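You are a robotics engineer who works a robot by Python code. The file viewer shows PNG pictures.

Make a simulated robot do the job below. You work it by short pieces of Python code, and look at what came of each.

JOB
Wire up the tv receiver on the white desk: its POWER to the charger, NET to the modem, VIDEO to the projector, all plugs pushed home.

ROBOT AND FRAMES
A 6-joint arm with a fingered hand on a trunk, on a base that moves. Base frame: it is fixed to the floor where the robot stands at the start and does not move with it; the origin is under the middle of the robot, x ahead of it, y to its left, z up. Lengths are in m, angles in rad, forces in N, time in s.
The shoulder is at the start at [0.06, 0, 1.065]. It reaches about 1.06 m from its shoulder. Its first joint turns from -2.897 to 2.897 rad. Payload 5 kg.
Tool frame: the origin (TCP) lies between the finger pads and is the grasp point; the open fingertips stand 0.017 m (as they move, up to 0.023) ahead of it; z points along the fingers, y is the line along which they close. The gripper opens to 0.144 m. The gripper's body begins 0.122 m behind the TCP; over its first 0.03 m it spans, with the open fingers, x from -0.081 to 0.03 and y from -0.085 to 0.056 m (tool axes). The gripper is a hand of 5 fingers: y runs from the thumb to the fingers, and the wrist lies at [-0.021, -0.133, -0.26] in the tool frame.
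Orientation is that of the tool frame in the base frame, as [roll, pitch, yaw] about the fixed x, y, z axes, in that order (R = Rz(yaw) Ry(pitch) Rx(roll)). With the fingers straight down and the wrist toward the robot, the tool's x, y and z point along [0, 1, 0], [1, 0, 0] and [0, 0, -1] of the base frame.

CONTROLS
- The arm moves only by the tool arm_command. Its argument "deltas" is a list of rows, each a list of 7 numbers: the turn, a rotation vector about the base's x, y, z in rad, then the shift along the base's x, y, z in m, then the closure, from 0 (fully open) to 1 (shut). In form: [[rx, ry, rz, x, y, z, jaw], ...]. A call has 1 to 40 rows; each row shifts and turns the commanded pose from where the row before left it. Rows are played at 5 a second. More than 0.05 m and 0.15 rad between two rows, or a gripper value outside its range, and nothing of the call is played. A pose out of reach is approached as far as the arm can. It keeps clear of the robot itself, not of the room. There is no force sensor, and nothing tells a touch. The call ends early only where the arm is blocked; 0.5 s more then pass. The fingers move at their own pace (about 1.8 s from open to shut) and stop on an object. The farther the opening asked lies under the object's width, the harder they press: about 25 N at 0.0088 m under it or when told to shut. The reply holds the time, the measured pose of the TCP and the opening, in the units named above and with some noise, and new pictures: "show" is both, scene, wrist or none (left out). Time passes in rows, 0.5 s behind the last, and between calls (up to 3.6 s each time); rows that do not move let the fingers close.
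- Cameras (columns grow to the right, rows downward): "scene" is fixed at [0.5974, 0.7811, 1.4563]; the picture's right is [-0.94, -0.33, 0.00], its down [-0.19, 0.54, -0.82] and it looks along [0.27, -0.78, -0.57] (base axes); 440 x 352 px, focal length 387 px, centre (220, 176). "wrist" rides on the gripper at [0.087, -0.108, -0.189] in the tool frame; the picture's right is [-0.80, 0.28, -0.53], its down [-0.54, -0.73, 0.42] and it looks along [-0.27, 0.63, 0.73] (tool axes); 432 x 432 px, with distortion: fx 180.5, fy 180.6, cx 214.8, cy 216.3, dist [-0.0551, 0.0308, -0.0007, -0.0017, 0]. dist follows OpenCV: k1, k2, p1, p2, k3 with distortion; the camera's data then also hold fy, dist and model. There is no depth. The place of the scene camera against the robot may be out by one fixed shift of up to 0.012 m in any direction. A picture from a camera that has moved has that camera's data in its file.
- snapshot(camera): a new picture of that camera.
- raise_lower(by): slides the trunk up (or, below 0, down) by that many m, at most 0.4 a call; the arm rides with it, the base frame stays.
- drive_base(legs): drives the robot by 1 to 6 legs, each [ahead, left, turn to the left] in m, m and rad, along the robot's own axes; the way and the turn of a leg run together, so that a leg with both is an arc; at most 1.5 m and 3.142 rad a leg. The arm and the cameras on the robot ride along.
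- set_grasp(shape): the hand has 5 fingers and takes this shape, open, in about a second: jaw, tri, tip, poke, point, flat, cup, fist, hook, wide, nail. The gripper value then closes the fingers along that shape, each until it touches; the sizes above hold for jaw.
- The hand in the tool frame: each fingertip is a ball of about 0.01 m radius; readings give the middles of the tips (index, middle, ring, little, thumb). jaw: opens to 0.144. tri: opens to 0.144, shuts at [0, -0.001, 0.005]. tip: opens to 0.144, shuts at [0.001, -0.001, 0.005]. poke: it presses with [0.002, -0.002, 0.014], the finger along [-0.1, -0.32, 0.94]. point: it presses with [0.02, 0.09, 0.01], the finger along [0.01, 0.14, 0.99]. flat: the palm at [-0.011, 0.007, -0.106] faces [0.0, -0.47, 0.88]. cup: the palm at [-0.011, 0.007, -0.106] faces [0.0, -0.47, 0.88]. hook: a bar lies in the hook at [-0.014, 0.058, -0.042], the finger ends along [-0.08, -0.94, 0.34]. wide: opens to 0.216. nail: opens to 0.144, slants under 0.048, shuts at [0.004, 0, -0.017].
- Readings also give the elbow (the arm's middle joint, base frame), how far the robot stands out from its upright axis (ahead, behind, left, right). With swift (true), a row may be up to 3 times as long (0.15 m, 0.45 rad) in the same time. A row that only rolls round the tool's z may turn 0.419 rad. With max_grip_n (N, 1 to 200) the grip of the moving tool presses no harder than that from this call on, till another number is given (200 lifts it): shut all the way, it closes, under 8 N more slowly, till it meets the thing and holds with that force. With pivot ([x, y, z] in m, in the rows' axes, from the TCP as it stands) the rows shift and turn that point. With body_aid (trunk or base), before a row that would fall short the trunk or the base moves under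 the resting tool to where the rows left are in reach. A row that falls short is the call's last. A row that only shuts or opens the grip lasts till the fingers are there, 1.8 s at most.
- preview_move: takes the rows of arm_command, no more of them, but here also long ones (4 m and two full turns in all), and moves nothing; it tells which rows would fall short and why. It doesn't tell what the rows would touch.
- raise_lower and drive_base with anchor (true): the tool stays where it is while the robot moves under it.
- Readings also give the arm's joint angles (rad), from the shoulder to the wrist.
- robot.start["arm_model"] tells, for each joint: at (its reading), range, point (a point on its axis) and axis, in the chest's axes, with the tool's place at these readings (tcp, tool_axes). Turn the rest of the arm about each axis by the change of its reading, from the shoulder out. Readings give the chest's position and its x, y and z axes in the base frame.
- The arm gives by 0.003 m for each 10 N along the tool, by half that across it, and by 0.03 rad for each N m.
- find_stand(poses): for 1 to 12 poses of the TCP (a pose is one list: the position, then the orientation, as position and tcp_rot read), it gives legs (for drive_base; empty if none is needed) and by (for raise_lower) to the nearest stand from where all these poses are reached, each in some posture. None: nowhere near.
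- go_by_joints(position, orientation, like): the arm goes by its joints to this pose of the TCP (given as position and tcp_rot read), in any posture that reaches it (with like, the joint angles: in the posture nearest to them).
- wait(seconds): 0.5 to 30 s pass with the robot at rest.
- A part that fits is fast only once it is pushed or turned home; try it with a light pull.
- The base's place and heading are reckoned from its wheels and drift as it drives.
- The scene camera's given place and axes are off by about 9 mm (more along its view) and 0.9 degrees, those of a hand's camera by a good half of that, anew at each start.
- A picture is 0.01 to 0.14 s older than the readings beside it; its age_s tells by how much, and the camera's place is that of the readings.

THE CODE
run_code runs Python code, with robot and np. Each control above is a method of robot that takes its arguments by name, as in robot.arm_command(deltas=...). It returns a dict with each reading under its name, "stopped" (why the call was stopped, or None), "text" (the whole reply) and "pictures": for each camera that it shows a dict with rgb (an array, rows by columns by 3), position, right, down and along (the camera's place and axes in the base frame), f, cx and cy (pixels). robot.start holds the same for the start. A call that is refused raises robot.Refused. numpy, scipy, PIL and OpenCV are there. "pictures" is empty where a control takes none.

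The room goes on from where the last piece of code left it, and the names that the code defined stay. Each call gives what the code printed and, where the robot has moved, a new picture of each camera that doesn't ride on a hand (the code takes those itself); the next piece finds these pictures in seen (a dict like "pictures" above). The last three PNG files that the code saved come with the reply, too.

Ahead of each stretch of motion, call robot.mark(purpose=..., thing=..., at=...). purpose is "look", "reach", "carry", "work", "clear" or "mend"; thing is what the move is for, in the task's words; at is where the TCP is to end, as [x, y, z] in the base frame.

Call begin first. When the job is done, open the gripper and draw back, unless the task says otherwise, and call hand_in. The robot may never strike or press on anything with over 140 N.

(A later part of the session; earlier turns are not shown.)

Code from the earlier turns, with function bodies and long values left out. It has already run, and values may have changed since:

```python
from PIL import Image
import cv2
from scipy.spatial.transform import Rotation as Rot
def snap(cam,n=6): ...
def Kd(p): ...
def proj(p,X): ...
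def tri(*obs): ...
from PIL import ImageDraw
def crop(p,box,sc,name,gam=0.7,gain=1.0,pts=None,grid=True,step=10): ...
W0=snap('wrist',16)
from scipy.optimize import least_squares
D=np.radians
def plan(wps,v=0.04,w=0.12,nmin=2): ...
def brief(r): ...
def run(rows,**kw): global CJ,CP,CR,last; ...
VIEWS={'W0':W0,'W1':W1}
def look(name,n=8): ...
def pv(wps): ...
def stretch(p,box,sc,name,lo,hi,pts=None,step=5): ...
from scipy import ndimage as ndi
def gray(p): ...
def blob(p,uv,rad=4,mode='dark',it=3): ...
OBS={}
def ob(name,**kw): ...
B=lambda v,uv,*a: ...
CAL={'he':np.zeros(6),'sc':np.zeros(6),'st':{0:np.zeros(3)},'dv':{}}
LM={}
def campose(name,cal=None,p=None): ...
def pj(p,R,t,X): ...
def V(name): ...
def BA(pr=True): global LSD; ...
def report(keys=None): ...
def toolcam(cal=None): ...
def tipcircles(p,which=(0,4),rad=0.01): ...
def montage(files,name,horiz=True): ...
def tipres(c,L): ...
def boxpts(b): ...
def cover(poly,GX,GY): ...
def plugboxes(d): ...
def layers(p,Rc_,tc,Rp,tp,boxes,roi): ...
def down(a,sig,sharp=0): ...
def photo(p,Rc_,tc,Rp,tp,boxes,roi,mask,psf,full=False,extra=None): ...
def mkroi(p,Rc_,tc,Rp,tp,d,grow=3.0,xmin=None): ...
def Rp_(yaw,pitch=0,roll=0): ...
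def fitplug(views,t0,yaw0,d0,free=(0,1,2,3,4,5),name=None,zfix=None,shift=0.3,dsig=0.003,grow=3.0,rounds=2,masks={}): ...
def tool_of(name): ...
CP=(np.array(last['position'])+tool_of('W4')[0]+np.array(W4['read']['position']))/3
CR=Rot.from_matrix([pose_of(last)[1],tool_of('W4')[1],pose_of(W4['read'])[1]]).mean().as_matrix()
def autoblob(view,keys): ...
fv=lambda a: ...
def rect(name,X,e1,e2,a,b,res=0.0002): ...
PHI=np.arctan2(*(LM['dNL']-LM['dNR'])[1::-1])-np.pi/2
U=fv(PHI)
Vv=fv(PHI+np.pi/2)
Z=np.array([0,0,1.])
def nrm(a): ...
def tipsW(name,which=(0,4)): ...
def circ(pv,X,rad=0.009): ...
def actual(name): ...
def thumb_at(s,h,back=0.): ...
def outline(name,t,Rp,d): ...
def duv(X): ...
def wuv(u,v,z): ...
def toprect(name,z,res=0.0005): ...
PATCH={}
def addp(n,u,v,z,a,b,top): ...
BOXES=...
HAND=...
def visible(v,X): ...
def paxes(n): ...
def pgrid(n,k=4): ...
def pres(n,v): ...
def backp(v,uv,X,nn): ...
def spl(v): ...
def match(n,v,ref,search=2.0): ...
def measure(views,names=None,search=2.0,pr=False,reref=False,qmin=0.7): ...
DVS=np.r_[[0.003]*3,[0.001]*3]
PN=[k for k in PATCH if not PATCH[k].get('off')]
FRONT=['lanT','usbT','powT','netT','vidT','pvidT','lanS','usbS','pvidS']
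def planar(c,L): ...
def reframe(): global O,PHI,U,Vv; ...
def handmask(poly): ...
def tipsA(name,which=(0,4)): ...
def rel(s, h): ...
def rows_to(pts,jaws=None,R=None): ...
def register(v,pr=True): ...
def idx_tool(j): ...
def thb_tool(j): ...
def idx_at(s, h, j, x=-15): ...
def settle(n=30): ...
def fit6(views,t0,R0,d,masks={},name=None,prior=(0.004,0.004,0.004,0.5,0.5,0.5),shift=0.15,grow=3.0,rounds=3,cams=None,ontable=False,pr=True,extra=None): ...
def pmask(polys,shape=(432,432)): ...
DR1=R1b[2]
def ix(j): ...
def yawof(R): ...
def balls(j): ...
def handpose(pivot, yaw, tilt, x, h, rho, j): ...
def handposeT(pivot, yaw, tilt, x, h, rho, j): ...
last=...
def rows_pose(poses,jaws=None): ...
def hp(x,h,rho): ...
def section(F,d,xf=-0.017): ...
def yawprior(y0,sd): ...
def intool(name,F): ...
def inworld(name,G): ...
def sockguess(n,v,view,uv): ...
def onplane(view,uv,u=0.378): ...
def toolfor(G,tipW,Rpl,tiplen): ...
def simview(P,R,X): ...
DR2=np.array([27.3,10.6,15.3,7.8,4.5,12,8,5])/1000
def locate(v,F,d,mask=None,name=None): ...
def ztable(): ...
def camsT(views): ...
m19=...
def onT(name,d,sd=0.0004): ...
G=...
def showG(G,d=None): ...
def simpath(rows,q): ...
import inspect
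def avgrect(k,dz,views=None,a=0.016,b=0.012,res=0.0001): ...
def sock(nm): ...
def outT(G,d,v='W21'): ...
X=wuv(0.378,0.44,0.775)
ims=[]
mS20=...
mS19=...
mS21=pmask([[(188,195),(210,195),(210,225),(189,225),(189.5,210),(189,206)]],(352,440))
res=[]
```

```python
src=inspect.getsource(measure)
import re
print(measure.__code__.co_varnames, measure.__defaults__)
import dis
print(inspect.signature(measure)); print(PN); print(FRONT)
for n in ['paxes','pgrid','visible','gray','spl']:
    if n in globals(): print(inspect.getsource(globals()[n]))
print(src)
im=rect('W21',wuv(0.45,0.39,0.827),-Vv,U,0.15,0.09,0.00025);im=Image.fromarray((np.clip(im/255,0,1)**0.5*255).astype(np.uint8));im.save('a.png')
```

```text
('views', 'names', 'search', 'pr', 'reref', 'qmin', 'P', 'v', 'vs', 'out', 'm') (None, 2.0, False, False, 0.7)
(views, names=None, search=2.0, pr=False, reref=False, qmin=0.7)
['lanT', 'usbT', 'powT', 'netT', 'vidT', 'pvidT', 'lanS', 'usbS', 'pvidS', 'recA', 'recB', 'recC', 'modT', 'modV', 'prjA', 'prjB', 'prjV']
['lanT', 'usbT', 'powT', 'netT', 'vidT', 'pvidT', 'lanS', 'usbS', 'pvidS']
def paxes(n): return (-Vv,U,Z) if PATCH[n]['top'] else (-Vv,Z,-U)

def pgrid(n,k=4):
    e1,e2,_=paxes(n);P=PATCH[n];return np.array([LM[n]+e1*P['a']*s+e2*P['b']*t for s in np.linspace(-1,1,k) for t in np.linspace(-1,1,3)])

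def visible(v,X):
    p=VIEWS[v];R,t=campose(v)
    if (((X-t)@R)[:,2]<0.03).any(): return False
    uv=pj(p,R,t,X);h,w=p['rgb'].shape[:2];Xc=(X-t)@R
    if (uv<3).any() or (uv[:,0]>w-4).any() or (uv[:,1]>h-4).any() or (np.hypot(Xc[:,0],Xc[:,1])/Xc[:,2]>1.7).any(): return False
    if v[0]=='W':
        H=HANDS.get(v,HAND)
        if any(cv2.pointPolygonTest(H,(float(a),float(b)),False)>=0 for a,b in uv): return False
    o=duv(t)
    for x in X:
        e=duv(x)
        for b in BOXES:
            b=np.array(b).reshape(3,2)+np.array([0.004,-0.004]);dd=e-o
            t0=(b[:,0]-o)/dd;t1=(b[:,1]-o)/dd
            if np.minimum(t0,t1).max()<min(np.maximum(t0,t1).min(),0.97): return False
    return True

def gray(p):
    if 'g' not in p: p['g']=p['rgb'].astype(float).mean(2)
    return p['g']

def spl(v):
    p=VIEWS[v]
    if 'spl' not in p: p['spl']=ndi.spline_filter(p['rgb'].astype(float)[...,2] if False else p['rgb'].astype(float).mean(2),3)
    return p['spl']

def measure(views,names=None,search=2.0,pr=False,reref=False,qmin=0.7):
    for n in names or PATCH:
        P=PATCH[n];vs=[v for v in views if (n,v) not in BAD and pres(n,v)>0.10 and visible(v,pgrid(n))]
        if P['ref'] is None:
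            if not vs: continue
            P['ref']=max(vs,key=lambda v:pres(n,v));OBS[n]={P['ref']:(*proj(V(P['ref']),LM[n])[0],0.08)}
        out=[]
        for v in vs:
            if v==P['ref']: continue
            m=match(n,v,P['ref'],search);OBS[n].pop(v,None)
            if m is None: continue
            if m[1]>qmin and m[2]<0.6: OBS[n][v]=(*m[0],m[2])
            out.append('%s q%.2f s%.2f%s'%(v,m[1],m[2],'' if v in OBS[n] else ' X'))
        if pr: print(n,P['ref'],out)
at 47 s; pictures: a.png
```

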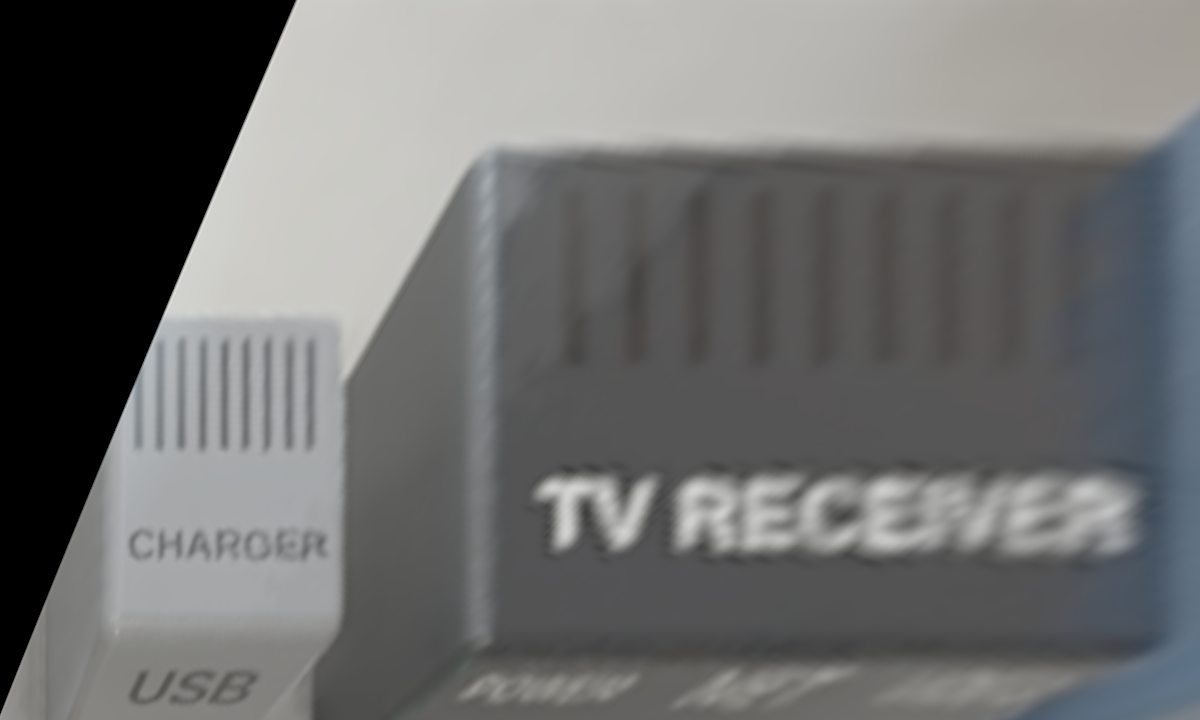

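```python
import copy,time
def addtop(n,ref,uv_uvz,z,a,b):
    # place on the ray of the reference view through a point of the plane z0
    X=wuv(*uv_uvz);uv=proj(V(ref),X)[0];LM[n]=backp(ref,uv,np.array([0,0,z]),Z)[0]
    PATCH[n]=dict(a=a,b=b,top=True,ref=ref);OBS[n]={ref:(*uv,0.08)}
    if n not in PN: PN.append(n)
px=lambda x,y:(0.45+0.09-y*0.00025,0.39+0.15-x*0.00025,0.827)
addtop('chgT','W21',px(228,545),0.832,0.025,0.008)
addtop('chgV','W21',px(255,410),0.832,0.016,0.016)
addtop('recA2','W21',px(600,513),0.827,0.020,0.016)
addtop('recB2','W21',px(775,515),0.827,0.026,0.016)
addtop('recC2','W21',px(990,515),0.827,0.026,0.016)
NEW=['chgT','chgV','recA2','recB2','recC2']
t0=time.time()
measure(['S0','W4','W5','W6','W7','W9','W14','W16','W17','W19','W20'],names=NEW,search=1.5,pr=True,qmin=0.6)
print(time.time()-t0)
for k in NEW:
    if len(OBS[k])>1: print(k,duv(LM[k]).round(4),duv(tri(*[(V(v),uv[:2]) for v,uv in OBS[k].items()])[0]).round(4))
```

```text
chgT W21 ['S0 q0.72 s0.18', 'W4 q0.64 s0.25', 'W5 q0.61 s0.25', 'W6 q0.39 s0.54 X', 'W7 q0.34 s0.60 X', 'W9 q0.53 s0.63 X', 'W14 q0.51 s0.58 X', 'W16 q0.59 s0.29 X', 'W17 q0.64 s0.30', 'W19 q0.74 s0.19', 'W20 q0.55 s0.32 X']
chgV W21 ['S0 q0.87 s0.20', 'W4 q0.74 s0.41', 'W5 q0.81 s0.22', 'W6 q0.64 s0.31', 'W7 q0.53 s0.37 X', 'W9 q0.36 s0.48 X', 'W14 q0.47 s0.48 X', 'W16 q0.85 s0.16', 'W17 q0.80 s0.20', 'W19 q0.58 s0.44 X', 'W20 q0.78 s0.28']
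recA2 W21 ['S0 q0.83 s0.19', 'W4 q0.96 s0.10', 'W5 q0.93 s0.11', 'W6 q0.94 s0.11', 'W7 q0.90 s0.12', 'W9 q0.95 s0.10', 'W14 q0.89 s0.12', 'W16 q0.92 s0.10', 'W17 q0.90 s0.12', 'W19 q0.95 s0.11', 'W20 q0.98 s0.10']
recB2 W21 ['S0 q0.70 s0.20', 'W5 q0.86 s0.15', 'W6 q0.83 s0.17', 'W7 q0.89 s0.14', 'W9 q0.84 s0.18', 'W14 q0.81 s0.18', 'W16 q0.93 s0.11', 'W17 q0.94 s0.11', 'W19 q0.86 s0.17', 'W20 q0.87 s0.16']
recC2 W21 ['S0 q0.57 s0.27 X', 'W5 q0.85 s0.24', 'W6 q0.89 s0.21', 'W7 q0.89 s0.19', 'W9 q0.87 s0.21', 'W14 q0.86 s0.22', 'W16 q0.95 s0.12', 'W17 q0.93 s0.14', 'W19 q0.89 s0.23']
4.673970460891724
chgT [0.3986 0.4857 0.832 ] [0.3986 0.4864 0.8322]
chgV [0.4312 0.4792 0.832 ] [0.4315 0.4786 0.8318]
recA2 [0.4117 0.39   0.827 ] [0.4116 0.3901 0.8271]
recB2 [0.4112 0.3462 0.827 ] [0.4113 0.3463 0.8269]
recC2 [0.4112 0.2925 0.827 ] [0.4113 0.2923 0.8269]
at 47 s; pictures: none, as the robot has not moved
```

```python
Gm=(None,Rp_(D(-1.2),D(-11.5),D(110)))
Gm=(np.array([21.45,-1.7,15.0])/1000-Gm[1][:,0]*0.0058,Gm[1]);showG(Gm)
def tocam(G):
    Rt_,tt=toolcam();return Rt_.T@(G[0]-tt),Rt_.T@G[1]
def fromcam(GC):
    Rt_,tt=toolcam();return tt+Rt_@GC[0],Rt_@GC[1]
GC=tocam(Gm)
BA(False);reframe();G=fromcam(GC);showG(G)
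RPL=Rp_(PHI,0,D(-90));print('cur plug euler',np.degrees(Rot.from_matrix(inworld('W21',G)[1]).as_euler('xyz')).round(1))
Pa,Ra=actual('W21');OFFW=Pa-CP;ROFF=Ra@CR.T;print(OFFW,Rot.from_matrix(ROFF).as_rotvec())
P1,R1=toolfor(G,sock('pow')-0.012*U,RPL,0.0058);print(P1,R1.round(2),duv(P1))
for k in ['recA2','recB2','recC2','chgT','chgV','modT','modV','prjA','usbT','powT']: print(k,simview(P1,R1,LM[k]))
rows=plan([(P1-OFFW,ROFF.T@R1,1.0)],v=0.022,w=0.08);print(len(rows));simpath(rows,last['joint angles'])
```

```text
G front mm [15.77 -1.58 16.16] axis [ 0.98  -0.021 -0.199] wide [-0.088 -0.938 -0.335]
G front mm [15.79 -1.61 16.09] axis [ 0.98  -0.02  -0.199] wide [-0.088 -0.938 -0.335]
cur plug euler [-90.4 -22.7  38.8]
[8.67555118e-05 4.09393718e-04 1.97302167e-04] [-0.00082235  0.0015356  -0.00340866]
[0.99567235 0.11495955 0.81208727] [[ 0.98  0.15 -0.13]
 [ 0.09 -0.93 -0.37]
 [-0.18  0.35 -0.92]] [0.34790139 0.39429313 0.81208727]
recA2 (array([186., 218.]), array([0.92, 0.29]), -31.0, array([0.475, 0.549, 0.932]))
recB2 (array([191., 198.]), array([0.77, 0.21]), -37.0, array([0.475, 0.549, 0.932]))
recC2 (array([195., 180.]), array([0.65, 0.15]), -44.0, array([0.475, 0.549, 0.932]))
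chgT (array([186., 307.]), array([1.59, 0.78]), -16.0, array([0.475, 0.549, 0.932]))
chgV (array([149., 277.]), array([1.69, 0.52]), -45.0, array([0.475, 0.549, 0.932]))
modT (array([ 721986., 4079529.]), array([4879502.32,   52284.28]), -4142455.0, array([0.475, 0.549, 0.932]))
modV (array([ 1297., -2593.]), array([623.67,   8.85]), -2930.0, array([0.475, 0.549, 0.932]))
prjA (array([210., 139.]), array([0.5 , 0.07]), -62.0, array([0.475, 0.549, 0.932]))
usbT (array([192., 324.]), array([1.46, 0.76]), -28.0, array([0.475, 0.549, 0.932]))
powT (array([201., 240.]), array([0.84, 0.37]), -7.0, array([0.475, 0.549, 0.932]))
9
   [0.921 0.096 0.812] [-0.12  0.38  0.    1.82 -1.55  1.11  1.9 ] 0.0
   [0.931 0.098 0.812] [-0.13  0.45  0.    1.7  -1.5   1.22  1.79] 0.0
   [0.941 0.101 0.812] [-0.14  0.53  0.    1.57 -1.48  1.34  1.67] 0.0
   [0.951 0.103 0.812] [-0.15  0.62  0.    1.43 -1.47  1.47  1.56] 0.0
   [0.961 0.106 0.812] [-0.15  0.71  0.    1.28 -1.49  1.61  1.44] 0.0
   [0.971 0.108 0.812] [-0.15  0.82  0.    1.1  -1.52  1.77  1.3 ] 0.0
   [0.981 0.111 0.812] [-0.15  0.95  0.    0.87 -1.59  1.95  1.13] 0.0
   [0.991 0.113 0.812] [-0.15  1.14  0.    0.53 -1.73  2.19  0.87] 0.0
   [0.996 0.115 0.812] [-0.15  1.32  0.    0.21 -1.89  2.38  0.61] 0.0041
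at 47 s; pictures: none, as the robot has not moved
```

```python
Rg=Rp_(D(-1.2),D(11.5),D(110));tipT=np.array([21.45,-1.7,15.0])/1000+np.array([0.02,-0.03,-0.07])/1000
G=(tipT-Rg[:,0]*0.0058,Rg);GC=tocam(G);showG(G)
print('cur plug euler',np.degrees(Rot.from_matrix(inworld('W21',G)[1]).as_euler('xyz')).round(1))
P1,R1=toolfor(G,sock('pow')-0.012*U,RPL,0.0058);print(P1,R1.round(2),duv(P1))
for k in ['recA2','recB2','recC2','chgT','chgV','modT','prjA','usbT','powT']: print(k,simview(P1,R1,LM[k]))
rows=plan([(P1-OFFW,ROFF.T@R1,1.0)],v=0.022,w=0.08);print(len(rows));simpath(rows,last['joint angles'])
crop(VIEWS['W21'],(185,238,235,278),16,'a.png',gam=0.6,step=5,pts=outT(G,DR1))
```

```text
G front mm [15.79 -1.61 13.77] axis [ 0.98  -0.021  0.199] wide [ 0.048 -0.941 -0.335]
cur plug euler [-88.8  -1.   31. ]
[0.99036627 0.11097899 0.8040308 ] [[ 0.95  0.15  0.26]
 [ 0.23 -0.93 -0.29]
 [ 0.19  0.34 -0.92]] [0.34195356 0.39135669 0.8040308 ]
recA2 (array([170., 219.]), array([0.87, 0.07]), -43.0, array([0.394, 0.559, 0.958]))
recB2 (array([181., 202.]), array([0.74, 0.05]), -43.0, array([0.394, 0.559, 0.958]))
recC2 (array([190., 187.]), array([0.62, 0.04]), -44.0, array([0.394, 0.559, 0.958]))
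chgT (array([146., 293.]), array([1.59, 0.04]), -51.0, array([0.394, 0.559, 0.958]))
chgV (array([107., 268.]), array([1.56, 0.36]), -88.0, array([0.394, 0.559, 0.958]))
modT (array([ 2.17698556e+17, -3.01213213e+17]), array([5.25589073e+17, 3.00963127e+08]), -3.716477595119547e+17, array([0.394, 0.559, 0.958]))
prjA (array([207., 148.]), array([0.48, 0.03]), -56.0, array([0.394, 0.559, 0.958]))
usbT (array([166., 314.]), array([1.49, 0.13]), -37.0, array([0.394, 0.559, 0.958]))
powT (array([193., 238.]), array([0.84, 0.06]), -15.0, array([0.394, 0.559, 0.958]))
6
   [0.924 0.096 0.812] [-0.12  0.38  0.    1.83 -1.56  1.1   1.95] 0.0
   [0.939 0.1   0.81 ] [-0.14  0.46  0.    1.72 -1.54  1.2   1.9 ] 0.0
   [0.953 0.103 0.808] [-0.15  0.53  0.    1.61 -1.53  1.3   1.86] 0.0
   [0.968 0.106 0.806] [-0.15  0.62  0.    1.48 -1.52  1.4   1.81] 0.0
   [0.983 0.109 0.805] [-0.16  0.7   0.    1.34 -1.52  1.51  1.75] 0.0
   [0.99  0.111 0.804] [-0.16  0.75  0.    1.27 -1.53  1.57  1.71] 0.0
at 47 s; pictures: a.png
```

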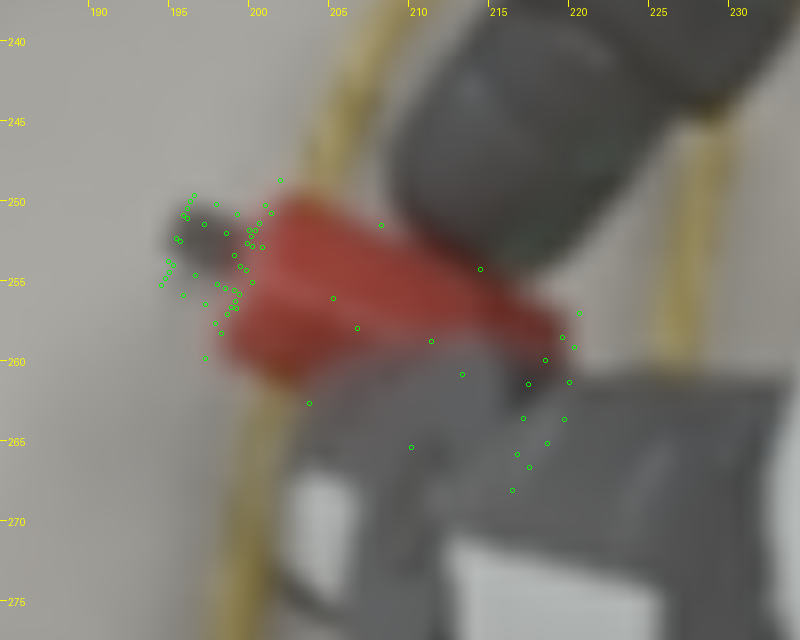

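```python
robot.mark(purpose='carry',thing='POWER plug of the red lead',at=P1.tolist())
run(rows)
settle();look('W22');VIEWS['S22']=snap('scene',8)
measure(['W22'],names=PN,search=2.0,pr=True,qmin=0.6)
crop(VIEWS['W22'],(60,120,330,390),4,'a.png',gam=0.7,step=20)
crop(VIEWS['S22'],(90,130,250,290),6,'b.png',gam=0.7,step=20)
```

```text
t 48.7 stop None pos [0.9903 0.1116 0.8036] err mm [ 0.   1.  -0.2] rot err [-0.0055  0.0011 -0.0008] open 0.0094
  idx [0.001, 0.015, 0.0059] thumb [0.0004, -0.0136, 0.004] q [-0.162, 0.752, 0.0, 1.26, -1.531, 1.576, 1.709] chest [0.2024, 0.08, 0.904]
lanT W6 []
usbT W6 []
powT W6 []
netT W6 []
vidT W6 []
pvidT W6 []
lanS W6 []
usbS W6 []
pvidS W6 []
recA S0 ['W22 q0.86 s0.11']
recB S0 ['W22 q0.83 s0.11']
recC S0 ['W22 q0.87 s0.14']
modT S0 []
modV S0 []
prjA S0 ['W22 q0.90 s0.16']
prjB S0 []
prjV S0 ['W22 q0.89 s0.16']
chgT W21 ['W22 q0.84 s0.09']
chgV W21 ['W22 q0.96 s0.11']
recA2 W21 ['W22 q0.94 s0.10']
recB2 W21 ['W22 q0.91 s0.10']
recC2 W21 ['W22 q0.87 s0.13']
at 49 s; pictures: scene, a.png, b.png
```

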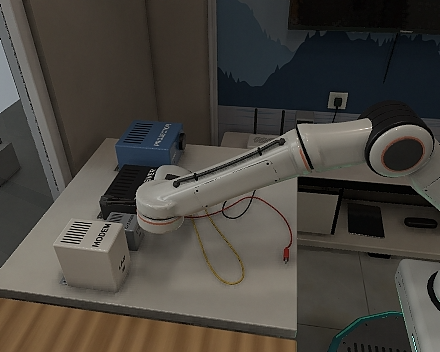

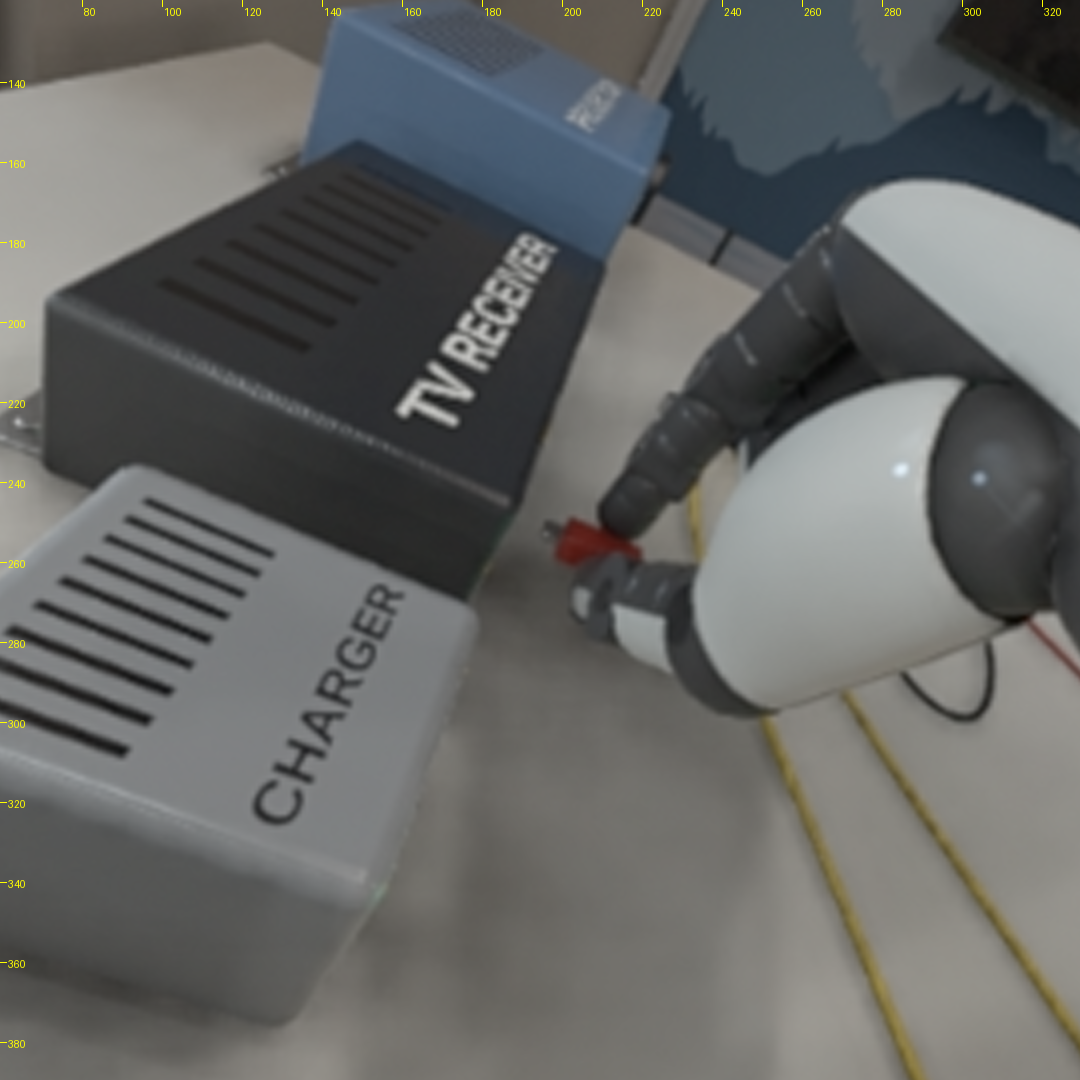

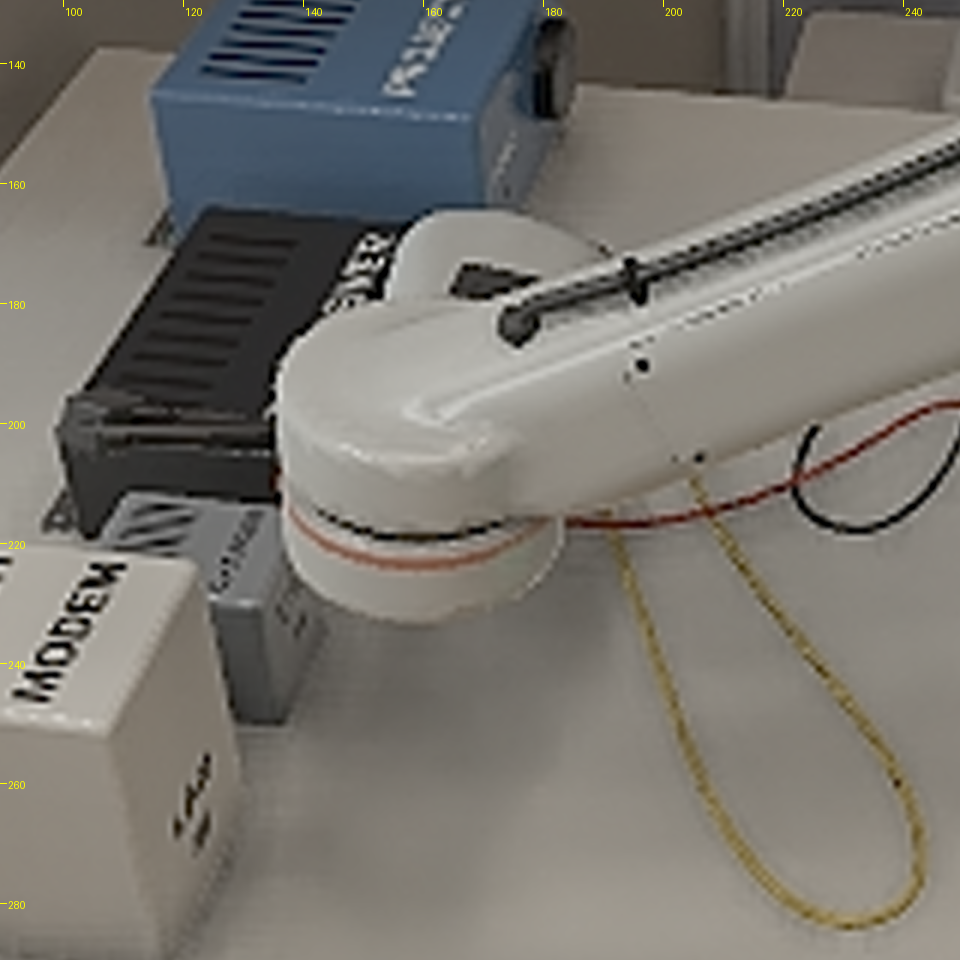

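```python
register('W22')
report(['recA2','recB2','recC2','chgT','chgV'])
def plugW(v,GC_=None):
    g=GC_ or GC;R,t=campose(v);return t+R@g[0],R@g[1]
def tiperr(v,nm,tl):
    t,R=plugW(v);e=duv(t+R[:,0]*tl)-duv(sock(nm));a=Rot.from_matrix(R@Rp_(PHI,0,D(-90)).T).as_rotvec()
    print(v,'tip-socket (u,v,z) mm',(e*1000).round(2),'rot about U,V,Z deg',np.degrees([a@U,a@Vv,a[2]]).round(1));return e
tiperr('W22','pow',0.0058)
def redness(p):
    a=p['rgb'].astype(float);return (a[...,0]-0.5*(a[...,1]+a[...,2]))/(a.sum(2)+30)*300
for v in ['W20','W21','W22']:
    r=redness(VIEWS[v])[244:268,190:226];w=np.clip((r-25)/30,0,1);Y,X=np.mgrid[244:268,190:226];print(v,w.sum().round(1),((w*X).sum()/w.sum()).round(2),((w*Y).sum()/w.sum()).round(2))
for v in ['W21','W22']: crop(VIEWS[v],(185,238,230,278),16,v+'.png',gam=0.6,step=5,pts=outT(fromcam(GC),DR1))
montage(['W21.png','W22.png'],'a.png')
print((CAL['he']*1000).round(1))
```

```text
W22 n 10 rms 0.027 dv [ 1.  -0.1 -2.  -0.1  0.2 -0.7] TCP [0.9893 0.111  0.8042] vs cmd [-1.   0.4  0.3] [-0.0035  0.0033 -0.0014]
recA2 [1.059  0.1225 0.8274] [0.9 0.8 0.9] {'W21': (0.0, 0.0), 'S0': (0.0, 0.0), 'W4': (0.0, -0.0), 'W5': (-0.0, 0.0), 'W6': (0.0, 0.0), 'W7': (0.0, -0.0), 'W9': (-0.0, 0.0), 'W14': (0.1, -0.1), 'W16': (-0.1, -0.0), 'W17': (-0.1, -0.1), 'W19': (0.0, -0.0), 'W20': (-0.0, 0.0), 'W22': (-0.0, -0.0)}
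recB2 [1.0668 0.0793 0.8273] [0.9 0.9 0.9] {'W21': (-0.0, -0.0), 'S0': (-0.0, 0.0), 'W5': (0.0, -0.0), 'W6': (-0.1, -0.0), 'W7': (-0.1, -0.1), 'W9': (-0.0, -0.0), 'W14': (-0.0, 0.1), 'W16': (0.0, -0.0), 'W17': (0.0, 0.1), 'W19': (0.1, 0.1), 'W20': (0.1, -0.0), 'W22': (-0.0, 0.0)}
recC2 [1.0767 0.0263 0.8272] [0.9 0.9 0.9] {'W21': (0.0, 0.0), 'W5': (0.0, 0.0), 'W6': (0.0, 0.0), 'W7': (-0.0, -0.0), 'W9': (-0.1, -0.0), 'W14': (0.0, -0.0), 'W16': (0.0, 0.0), 'W17': (0.0, -0.0), 'W19': (-0.1, -0.0), 'W22': (-0.0, 0.0)}
chgT [1.0284 0.2142 0.8325] [0.9 0.8 0.9] {'W21': (-0.0, -0.0), 'S0': (0.1, -0.0), 'W4': (0.5, 0.4), 'W5': (-0.1, -0.1), 'W17': (0.5, 0.3), 'W19': (0.1, 0.1), 'W22': (0.0, 0.0)}
chgV [1.0618 0.2138 0.8323] [0.9 0.9 0.9] {'W21': (-0.0, 0.0), 'S0': (0.1, -0.0), 'W4': (-1.4, -1.1), 'W5': (0.2, -0.1), 'W6': (0.0, -0.0), 'W16': (0.0, 0.1), 'W17': (0.1, 0.1), 'W20': (-0.0, 0.0), 'W22': (0.0, -0.0)}
W22 tip-socket (u,v,z) mm [-13.     0.34  -0.12] rot about U,V,Z deg [-0.1  0.1  0.1]
W20 170.3 208.58 256.08
W21 185.0 207.14 255.79
W22 161.5 207.34 255.54
[-3.2  1.9  4.   1.7  2.   1.4]
at 49 s; pictures: a.png
```

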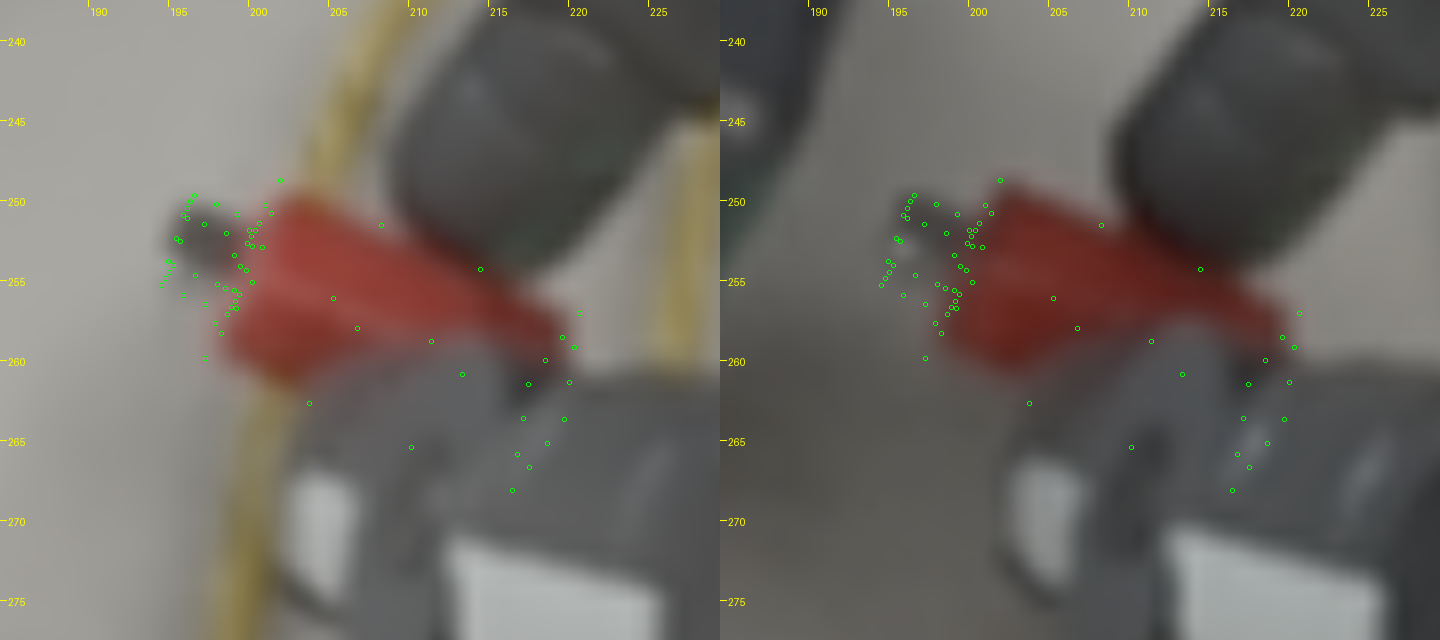

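```python
def shift2(A,B,mask,s0=(0,0),blur=0.6):
    A=cv2.GaussianBlur(A,(0,0),blur);B=cv2.GaussianBlur(B,(0,0),blur);Y,X=np.nonzero(mask);a=A[Y,X];Bs=ndi.spline_filter(B,3)
    def f(s):
        b=ndi.map_coordinates(Bs,[Y+s[1]-10,X+s[0]-10],order=3,prefilter=False);M=np.c_[b,np.ones(len(b))];return M@np.linalg.lstsq(M,a,rcond=None)[0]-a
    s=least_squares(f,np.array(s0)+10.,diff_step=0.003);return (s.x-10).round(2),round(1-2*s.cost/(a.var()*len(a)),3)
def boxm(x0,y0,x1,y1):
    m=np.zeros((432,432),bool);m[y0:y1,x0:x1]=True;return m
def rg(v): a=VIEWS[v]['rgb'].astype(float);return a[...,0]-0.5*(a[...,1]+a[...,2])
for a,b in [('W19','W20'),('W20','W21'),('W20','W22'),('W21','W22')]:
    print(a,b,'nail',shift2(gray(VIEWS[a]),gray(VIEWS[b]),boxm(203,264,218,277)),'front',shift2(redness(VIEWS[a]),redness(VIEWS[b]),boxm(194,245,207,264)),shift2(rg(a),rg(b),boxm(194,245,207,264)),'all',shift2(redness(VIEWS[a]),redness(VIEWS[b]),boxm(194,245,224,264)))
Rt_,tt=toolcam();G=fromcam(GC);J=(pj(W0,Rt_,tt,G[0]+0.001*np.eye(3))-pj(W0,Rt_,tt,G[0]));print('px per mm along tool x,y,z',J.round(2))
for v in ['W20','W21','W22']:
    t,R,c=fit6([v],G[0],G[1],DR1,masks={v:m19},cams=camsT([v]),prior=(0.002,0.002,0.002,0.02,0.05,0.05),shift=0.01,extra=lambda t,R:[((t-R[:,0]*0.015)[2]-(G[0]-G[1][:,0]*0.015)[2])/0.00003]);print('   tip',((t+R[:,0]*0.0058)*1000).round(2))
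```

```text
W19 W20 nail (array([ 0.19, -0.03]), np.float64(0.972)) front (array([ 0.17, -0.12]), np.float64(0.993)) (array([ 0.01, -0.01]), np.float64(0.998)) all (array([0.  , 0.01]), np.float64(0.992))
W20 W21 nail (array([ 0.06, -0.14]), np.float64(0.961)) front (array([-0.4 , -0.16]), np.float64(0.935)) (array([-0.76,  0.03]), np.float64(0.926)) all (array([-0.84, -0.08]), np.float64(0.926))
W20 W22 nail (array([ 0.16, -1.  ]), np.float64(0.865)) front (array([-0.42, -0.55]), np.float64(0.978)) (array([-0.43, -0.07]), np.float64(0.951)) all (array([-0.75, -0.66]), np.float64(0.951))
W21 W22 nail (array([ 0.1 , -0.85]), np.float64(0.949)) front (array([-0.05, -0.35]), np.float64(0.965)) (array([ 0.18, -0.03]), np.float64(0.946)) all (array([ 0.05, -0.57]), np.float64(0.973))
px per mm along tool x,y,z [[-0.64 -0.37]
 [ 0.25 -0.66]
 [-0.36  0.21]]
front [ 0.0154 -0.0015  0.0144] roll 110.4 pitch-up 14.2 yaw -1.2 shifts [[-0.0, 0.0]] cost 117.2 sd mm [0.12 0.05 0.12] deg [0.9 1.  1. ]
   tip [21.05 -1.6  15.81]
front [ 0.0159 -0.0023  0.0127] roll 112.2 pitch-up 7.8 yaw -2.8 shifts [[0.0, -0.0]] cost 186.4 sd mm [0.12 0.06 0.11] deg [1.  1.  0.9]
   tip [21.68 -2.56 13.52]
front [ 0.0163 -0.0015  0.0129] roll 110.7 pitch-up 8.4 yaw -2.1 shifts [[-0.0, -0.0]] cost 43.7 sd mm [0.19 0.07 0.13] deg [1.1 1.5 1.3]
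   tip [22.06 -1.71 13.73]
at 49 s; pictures: none, as the robot has not moved
```

```python
tipT=np.array([21.63,-1.07,14.93])/1000;G=(tipT-Rg[:,0]*0.0058,Rg);GC=tocam(G)
def loc(v,names=None,search=1.5):
    names=names or TOP
    CAL['dv'][v]=CAL['dv'].get(LASTV[0],np.zeros(6)).copy();obs={}
    for it in range(2):
        for n in names:
            if pres(n,v)>0.1 and visible(v,pgrid(n)):
                m=match(n,v,PATCH[n]['ref'],search if it==0 else 0.5)
                if m is not None and m[1]>0.65 and m[2]<0.5: obs[n]=(*m[0],m[2])
        L=np.array([LM[n] for n in obs]);A=np.array(list(obs.values()))
        def f(x):
            CAL['dv'][v]=x;return np.r_[((pj(VIEWS[v],*campose(v),L)-A[:,:2])/A[:,2:]).ravel(),x/DVS]
        s=least_squares(f,CAL['dv'][v],x_scale=0.001,loss='soft_l1',f_scale=1.5);r=f(s.x)
    LASTV[0]=v;VIEWS[v]['obs']=obs;P,R=actual(v)
    print(v,'n',len(obs),'rms %.3f'%np.sqrt(((r[:-6].reshape(-1,2)*A[:,2:])**2).mean()),'TCP-cmd (u,v,z)',((duv(P)-duv(CP))*1000).round(2),'rot',(Rot.from_matrix(R@CR.T).as_rotvec()@np.c_[U,Vv,Z]*1000).round(1))
TOP=['recA2','recB2','recC2','chgT','chgV','prjA','prjV'];LASTV=['W22']
NV=[22]
def nextv(n=8):
    NV[0]+=1;v='W%d'%NV[0];settle();look(v,n);return v
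def slip(ref,v,nail=(203,264,218,277),body=(205,246,224,263)):
    a=shift2(gray(VIEWS[ref]),gray(VIEWS[v]),boxm(*nail));b=shift2(redness(VIEWS[ref]),redness(VIEWS[v]),boxm(*body));print('  nail px',a[0],a[1],'plug px',b[0],b[1]);return a[0],b[0]
def W3(d): return d[0]*U+d[1]*Vv+d[2]*Z
e=tiperr('W22','pow',0.0058)
tgt=CP+W3(np.array([-0.0015,0,0])-e)
robot.mark(purpose='carry',thing='POWER plug of the red lead',at=tgt.tolist())
run(rows_to([CP+(tgt-CP)*s for s in (0.4,0.8,1.0)]))
v=nextv();loc(v);e=tiperr(v,'pow',0.0058);slip('W22',v)
crop(VIEWS[v],(175,228,235,288),14,'a.png',gam=0.55,step=5,pts=outT(fromcam(GC),DR1))
```

```text
W22 tip-socket (u,v,z) mm [-12.84  -0.38   0.08] rot about U,V,Z deg [-0.1  0.1  0.1]
t 49.6 stop None pos [1.0018 0.1136 0.8028] err mm [ 0.4  0.6 -1. ] rot err [-0.0055  0.0011 -0.0008] open 0.0094
  idx [0.001, 0.015, 0.0059] thumb [0.0004, -0.0136, 0.004] q [-0.161, 0.789, 0.0, 1.201, -1.532, 1.587, 1.682] chest [0.2024, 0.0799, 0.904]
W23 n 7 rms 0.048 TCP-cmd (u,v,z) [-0.36  0.18 -0.56] rot [-4.2  2.4  0.5]
W23 tip-socket (u,v,z) mm [-0.96 -0.36 -0.85] rot about U,V,Z deg [-0.2  0.   0.2]
  nail px [0.04 0.15] 0.969 plug px [0.26 0.21] 0.997
at 50 s; pictures: scene, a.png
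```

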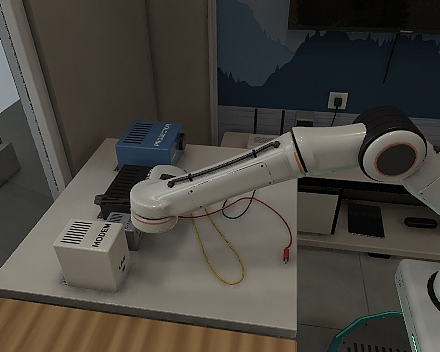

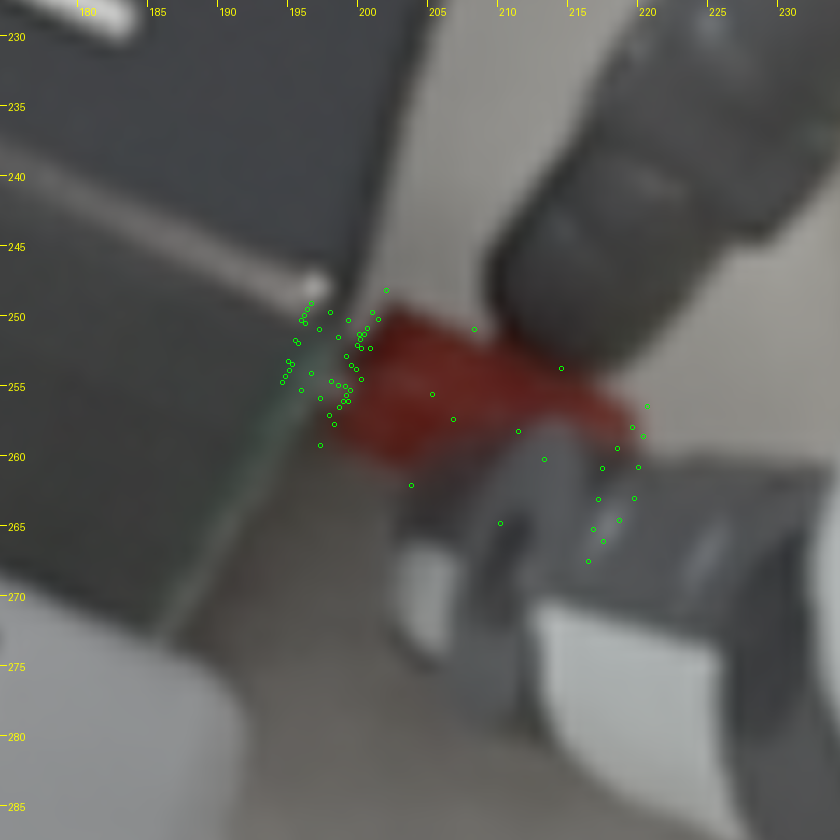

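```python
robot.mark(purpose='work',thing='POWER plug of the red lead',at=(CP+0.008*U).tolist())
run(rows_to([CP+W3([0.0002,0.00035,0.00085])]))
v=nextv();loc(v);e=tiperr(v,'pow',0.0058);slip('W23',v)
if max(abs(e[1]),abs(e[2]))<0.0004:
    run(rows_to([CP+W3([0.001,-e[1],-e[2]]),CP+W3([0.002,-e[1],-e[2]])]))
    v=nextv();loc(v);e=tiperr(v,'pow',0.0058);slip('W23',v)
crop(VIEWS[v],(175,228,235,288),14,'a.png',gam=0.55,step=5)
```

```text
t 50.0 stop None pos [1.0023 0.1149 0.8029] err mm [ 0.8  1.5 -1.7] rot err [-0.0051 -0.0008  0.0012] open 0.0094
  idx [0.001, 0.015, 0.0059] thumb [0.0004, -0.0136, 0.004] q [-0.161, 0.787, 0.0, 1.203, -1.532, 1.585, 1.682] chest [0.2024, 0.0799, 0.904]
W24 n 7 rms 0.050 TCP-cmd (u,v,z) [-0.72  0.42  0.03] rot [-2.5  1.7  1. ]
W24 tip-socket (u,v,z) mm [-1.11  0.26  0.6 ] rot about U,V,Z deg [-0.1  0.   0.2]
  nail px [-0.02 -0.05] 0.999 plug px [0.02 0.02] 0.998
at 50 s; pictures: scene, a.png
```

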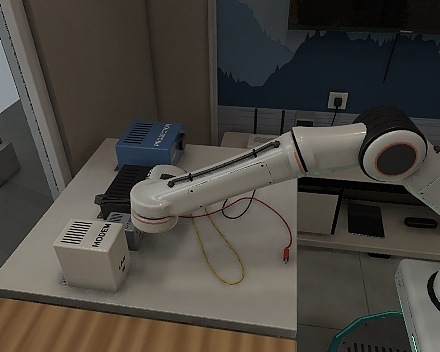

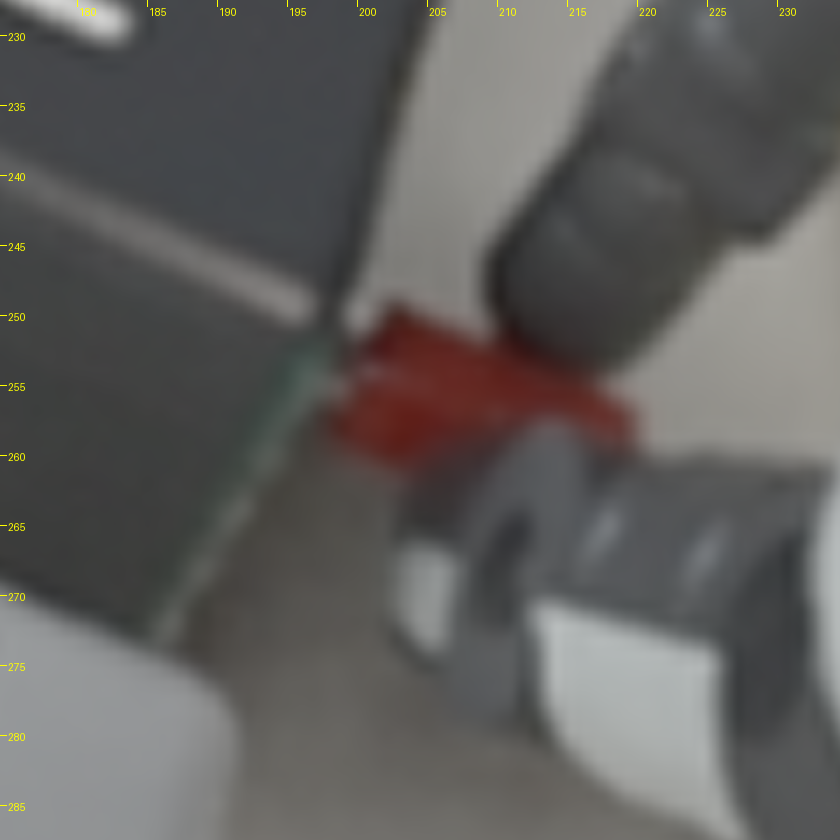

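```python
print(BOXES)
BX=[(0.378,0.49,0.555,0.638,0.76,0.8925),(0.378,0.449,0.457,0.515,0.76,0.8324),(0.378,0.502,0.244,0.419,0.76,0.8273),(0.378,0.55,0.03,0.198,0.76,0.862)]
def cast(v,uv):
    p=VIEWS[v];R,t=campose(v);K,d=Kd(p)
    x=cv2.undistortPointsIter(uv.reshape(-1,1,2).astype(float),K,d,None,None,(3,20,1e-8))[:,0];w=np.c_[x,np.ones(len(x))]@R.T;w/=np.linalg.norm(w,axis=1)[:,None]
    o=duv(t);dd=w@np.c_[U,Vv,Z];s=np.full(len(w),2.2);kind=np.zeros(len(w),int)
    sd=(0.7605-o[2])/dd[:,2];h=o+dd*sd[:,None];ok=(sd>0)&(h[:,0]>0)&(h[:,0]<0.676)&(h[:,1]>0)&(h[:,1]<1.2);s[ok]=sd[ok];kind[ok]=1
    fl=(~ok)&(dd[:,2]<0);s[fl]=np.minimum(2.2,-o[2]/dd[fl,2])
    for b in BX:
        b=np.array(b).reshape(3,2);t0=(b[:,0]-o)/dd;t1=(b[:,1]-o)/dd;a=np.minimum(t0,t1).max(1);c=np.maximum(t0,t1).min(1);ok=(a<c)&(a>0)&(a<s);s[ok]=a[ok];kind[ok]=2
        h=o+dd*a[:,None];near=(np.minimum(np.abs(h-b[:,0]),np.abs(h-b[:,1]))<0.007).sum(1)>=2;kind[ok&near]=3
    return t+w*s[:,None],kind
def feats(v,handpoly=None):
    g=np.sqrt(gray(VIEWS[v])).astype(np.float32);m=np.full(g.shape,255,np.uint8);cv2.fillPoly(m,[np.array(HAND if handpoly is None else handpoly).astype(np.int32).reshape(-1,2)],0);m=cv2.erode(m,np.ones((21,21),np.uint8));m[:10]=0;m[-10:]=0;m[:,:10]=0;m[:,-10:]=0
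    uv=cv2.goodFeaturesToTrack(g,400,0.004,7,mask=m,blockSize=7)[:,0];X,k=cast(v,uv);ok=(k==0)|(k==2);return uv[ok],X[ok],k[ok]
def rel(ref,v,pr=True,setdv=True):
    if 'feat' not in VIEWS[ref]: VIEWS[ref]['feat']=feats(ref)[0]
    uv=VIEWS[ref]['feat'];X,k=cast(ref,uv);A=cv2.GaussianBlur(gray(VIEWS[ref]),(0,0),0.9);B=cv2.GaussianBlur(gray(VIEWS[v]),(0,0),0.9)
    Bs=ndi.spline_filter(B,3);gy,gx=np.gradient(A);oy,ox=np.mgrid[-5:6,-5:6];ox=ox.ravel();oy=oy.ravel()
    iu=np.round(uv).astype(int);xx=iu[:,:1]+ox;yy=iu[:,1:]+oy;T=A[yy,xx];GX=gx[yy,xx];GY=gy[yy,xx]
    if v not in CAL['dv']: CAL['dv'][v]=CAL['dv'][ref].copy()
    dv0=CAL['dv'][v].copy();x=dv0.copy()
    Xx=cast(ref,uv+[1,0])[0];Xy=cast(ref,uv+[0,1])[0]
    for it in range(2):
        CAL['dv'][v]=x;c=pj(VIEWS[v],*campose(v),X);ax=np.clip(pj(VIEWS[v],*campose(v),Xx)-c,-1.5,1.5);ay=np.clip(pj(VIEWS[v],*campose(v),Xy)-c,-1.5,1.5)
        M=np.stack([GX,GY,T-T.mean(1,keepdims=True),np.ones_like(T)],2);H=np.linalg.inv(np.einsum('nij,nik->njk',M,M)+1e-6*np.eye(4));p=c.copy()
        for j in range(8):
            I=ndi.map_coordinates(Bs,[p[:,1:]+ax[:,1:]*ox+ay[:,1:]*oy,p[:,:1]+ax[:,:1]*ox+ay[:,:1]*oy],order=3,prefilter=False,mode='nearest')
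            co=np.einsum('njk,nik,ni->nj',H,M,I);st=np.clip(co[:,:2]/np.maximum(co[:,2:3],0.3),-1,1);p-=st
        res=I-np.einsum('nij,nj->ni',M,co);s2=(res**2).mean(1)*6+0.05;C=H[:,:2,:2]*s2[:,None,None]+0.03**2*np.eye(2);Wt=np.linalg.cholesky(np.linalg.inv(C))
        ok=(np.abs(st).max(1)<0.05)&(np.linalg.norm(p-c,axis=1)<3)&(co[:,2]>0.5)&np.array([cv2.pointPolygonTest(HAND,(float(a),float(b)),True)<-7 for a,b in p])&(p.min(1)>7)&(p.max(1)<425)
        def f(x):
            CAL['dv'][v]=x;r=pj(VIEWS[v],*campose(v),X[ok])-p[ok];return np.r_[np.einsum('nij,ni->nj',Wt[ok],r).ravel(),x/DVS/2]
        s=least_squares(f,x,x_scale=0.001,loss='cauchy',f_scale=1.5);x=s.x
    f(x);P,R=actual(v);P0,R0=actual(ref);sd=np.sqrt(np.diag(np.linalg.inv(s.jac.T@s.jac)))
    if pr: print(ref,'->',v,'n',ok.sum(),'near',(k[ok]==2).sum(),'chi %.2f'%np.median(np.abs(s.fun)),'dTCP',((duv(P)-duv(P0))*1000).round(2),'drot',(Rot.from_matrix(R@R0.T).as_rotvec()@np.c_[U,Vv,Z]*1000).round(1),'sd',(sd[3:]*1000).round(2))
    if not setdv: CAL['dv'][v]=dv0
    return x
uv,X,k=feats('W22');crop(VIEWS['W22'],(0,0,432,432),2.5,'a.png',step=50,pts=uv)
for a,b in [('W22','W23'),('W23','W24'),('W22','W24')]: rel(a,b,setdv=False);print('   patches',((duv(actual(b)[0])-duv(actual(a)[0]))*1000).round(2))
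```

```text
[(0.378, 0.497, 0.555, 0.638, 0.75, 0.8875), (0.378, 0.452, 0.457, 0.515, 0.75, 0.827), (0.378, 0.507, 0.244, 0.419, 0.75, 0.823), (0.378, 0.546, 0.03, 0.198, 0.75, 0.857)]
W22 -> W23 n 63 near 38 chi 1.25 dTCP [11.94  0.04 -0.84] drot [-1.4 -1.6  2.7] sd [0.08 0.04 0.09]
   patches [ 1.186e+01 -1.000e-02 -9.700e-01]
W23 -> W24 n 76 near 36 chi 0.69 dTCP [-0.15  0.13  0.96] drot [-0.4 -1.5  0.7] sd [0.02 0.02 0.04]
   patches [-0.16  0.59  1.44]
W22 -> W24 n 62 near 36 chi 1.13 dTCP [11.74  0.21  0.21] drot [-1.7 -2.2  3.2] sd [0.07 0.04 0.08]
   patches [11.7   0.58  0.47]
at 50 s; pictures: a.png
```

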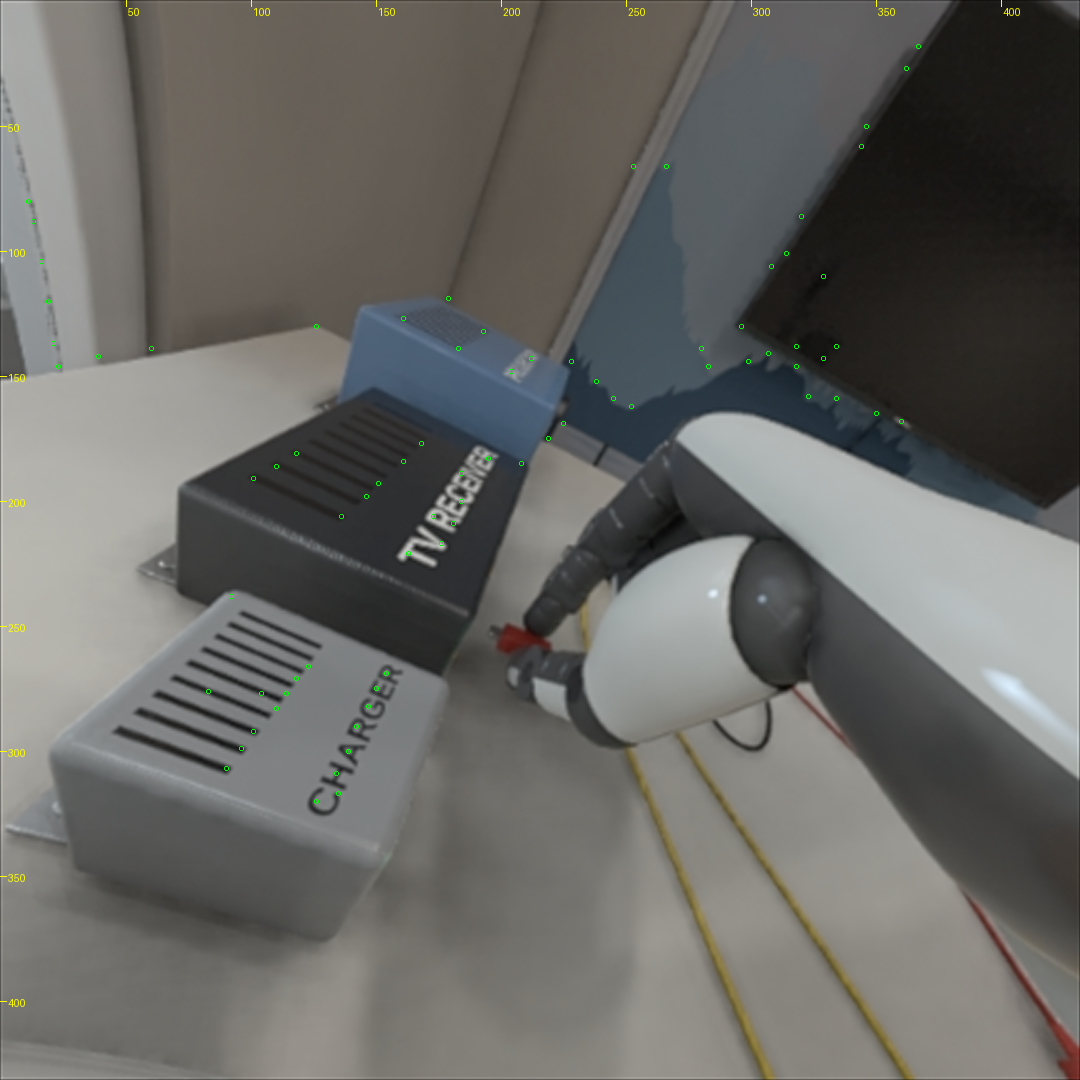

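```python
def adjust(v,d):
    CAL['dv'][v][3:]+=W3(d)
e=tiperr('W24','pow',0.0058);adjust('W24',np.array([0,0.00015-e[1],0.00025-e[2]]));e=tiperr('W24','pow',0.0058)
run(rows_to([CP+W3([0.0012,-0.0001,-0.0001]),CP+W3([0.0024,-0.0001,-0.0001])]))
v=nextv();rel('W24',v);e=tiperr(v,'pow',0.0058);slip('W24',v)
for w in ['W24',v]: crop(VIEWS[w],(185,235,230,280),16,w+'.png',gam=0.55,step=5)
montage(['W24.png',v+'.png'],'a.png')
```

```text
W24 tip-socket (u,v,z) mm [-1.11  0.26  0.6 ] rot about U,V,Z deg [-0.1  0.   0.2]
W24 tip-socket (u,v,z) mm [-1.11  0.15  0.25] rot about U,V,Z deg [-0.1  0.   0.2]
t 50.9 stop None pos [1.0048 0.1138 0.8037] err mm [ 0.9  0.  -0.8] rot err [-0.0051 -0.0008  0.0012] open 0.0073
  idx [0.0022, 0.0066, 0.0038] thumb [0.001, -0.0072, 0.0022] q [-0.161, 0.794, 0.0, 1.192, -1.532, 1.588, 1.677] chest [0.2024, 0.08, 0.904]
W24 -> W25 n 72 near 35 chi 0.96 dTCP [ 2.1  -0.42 -0.21] drot [-0.3 -1.   0.7] sd [0.04 0.02 0.06]
W25 tip-socket (u,v,z) mm [ 1.   -0.25  0.06] rot about U,V,Z deg [-0.1 -0.1  0.3]
  nail px [ 1.01 -3.12] 0.933 plug px [-4.13  0.81] 0.714
at 52 s; pictures: scene, a.png
```

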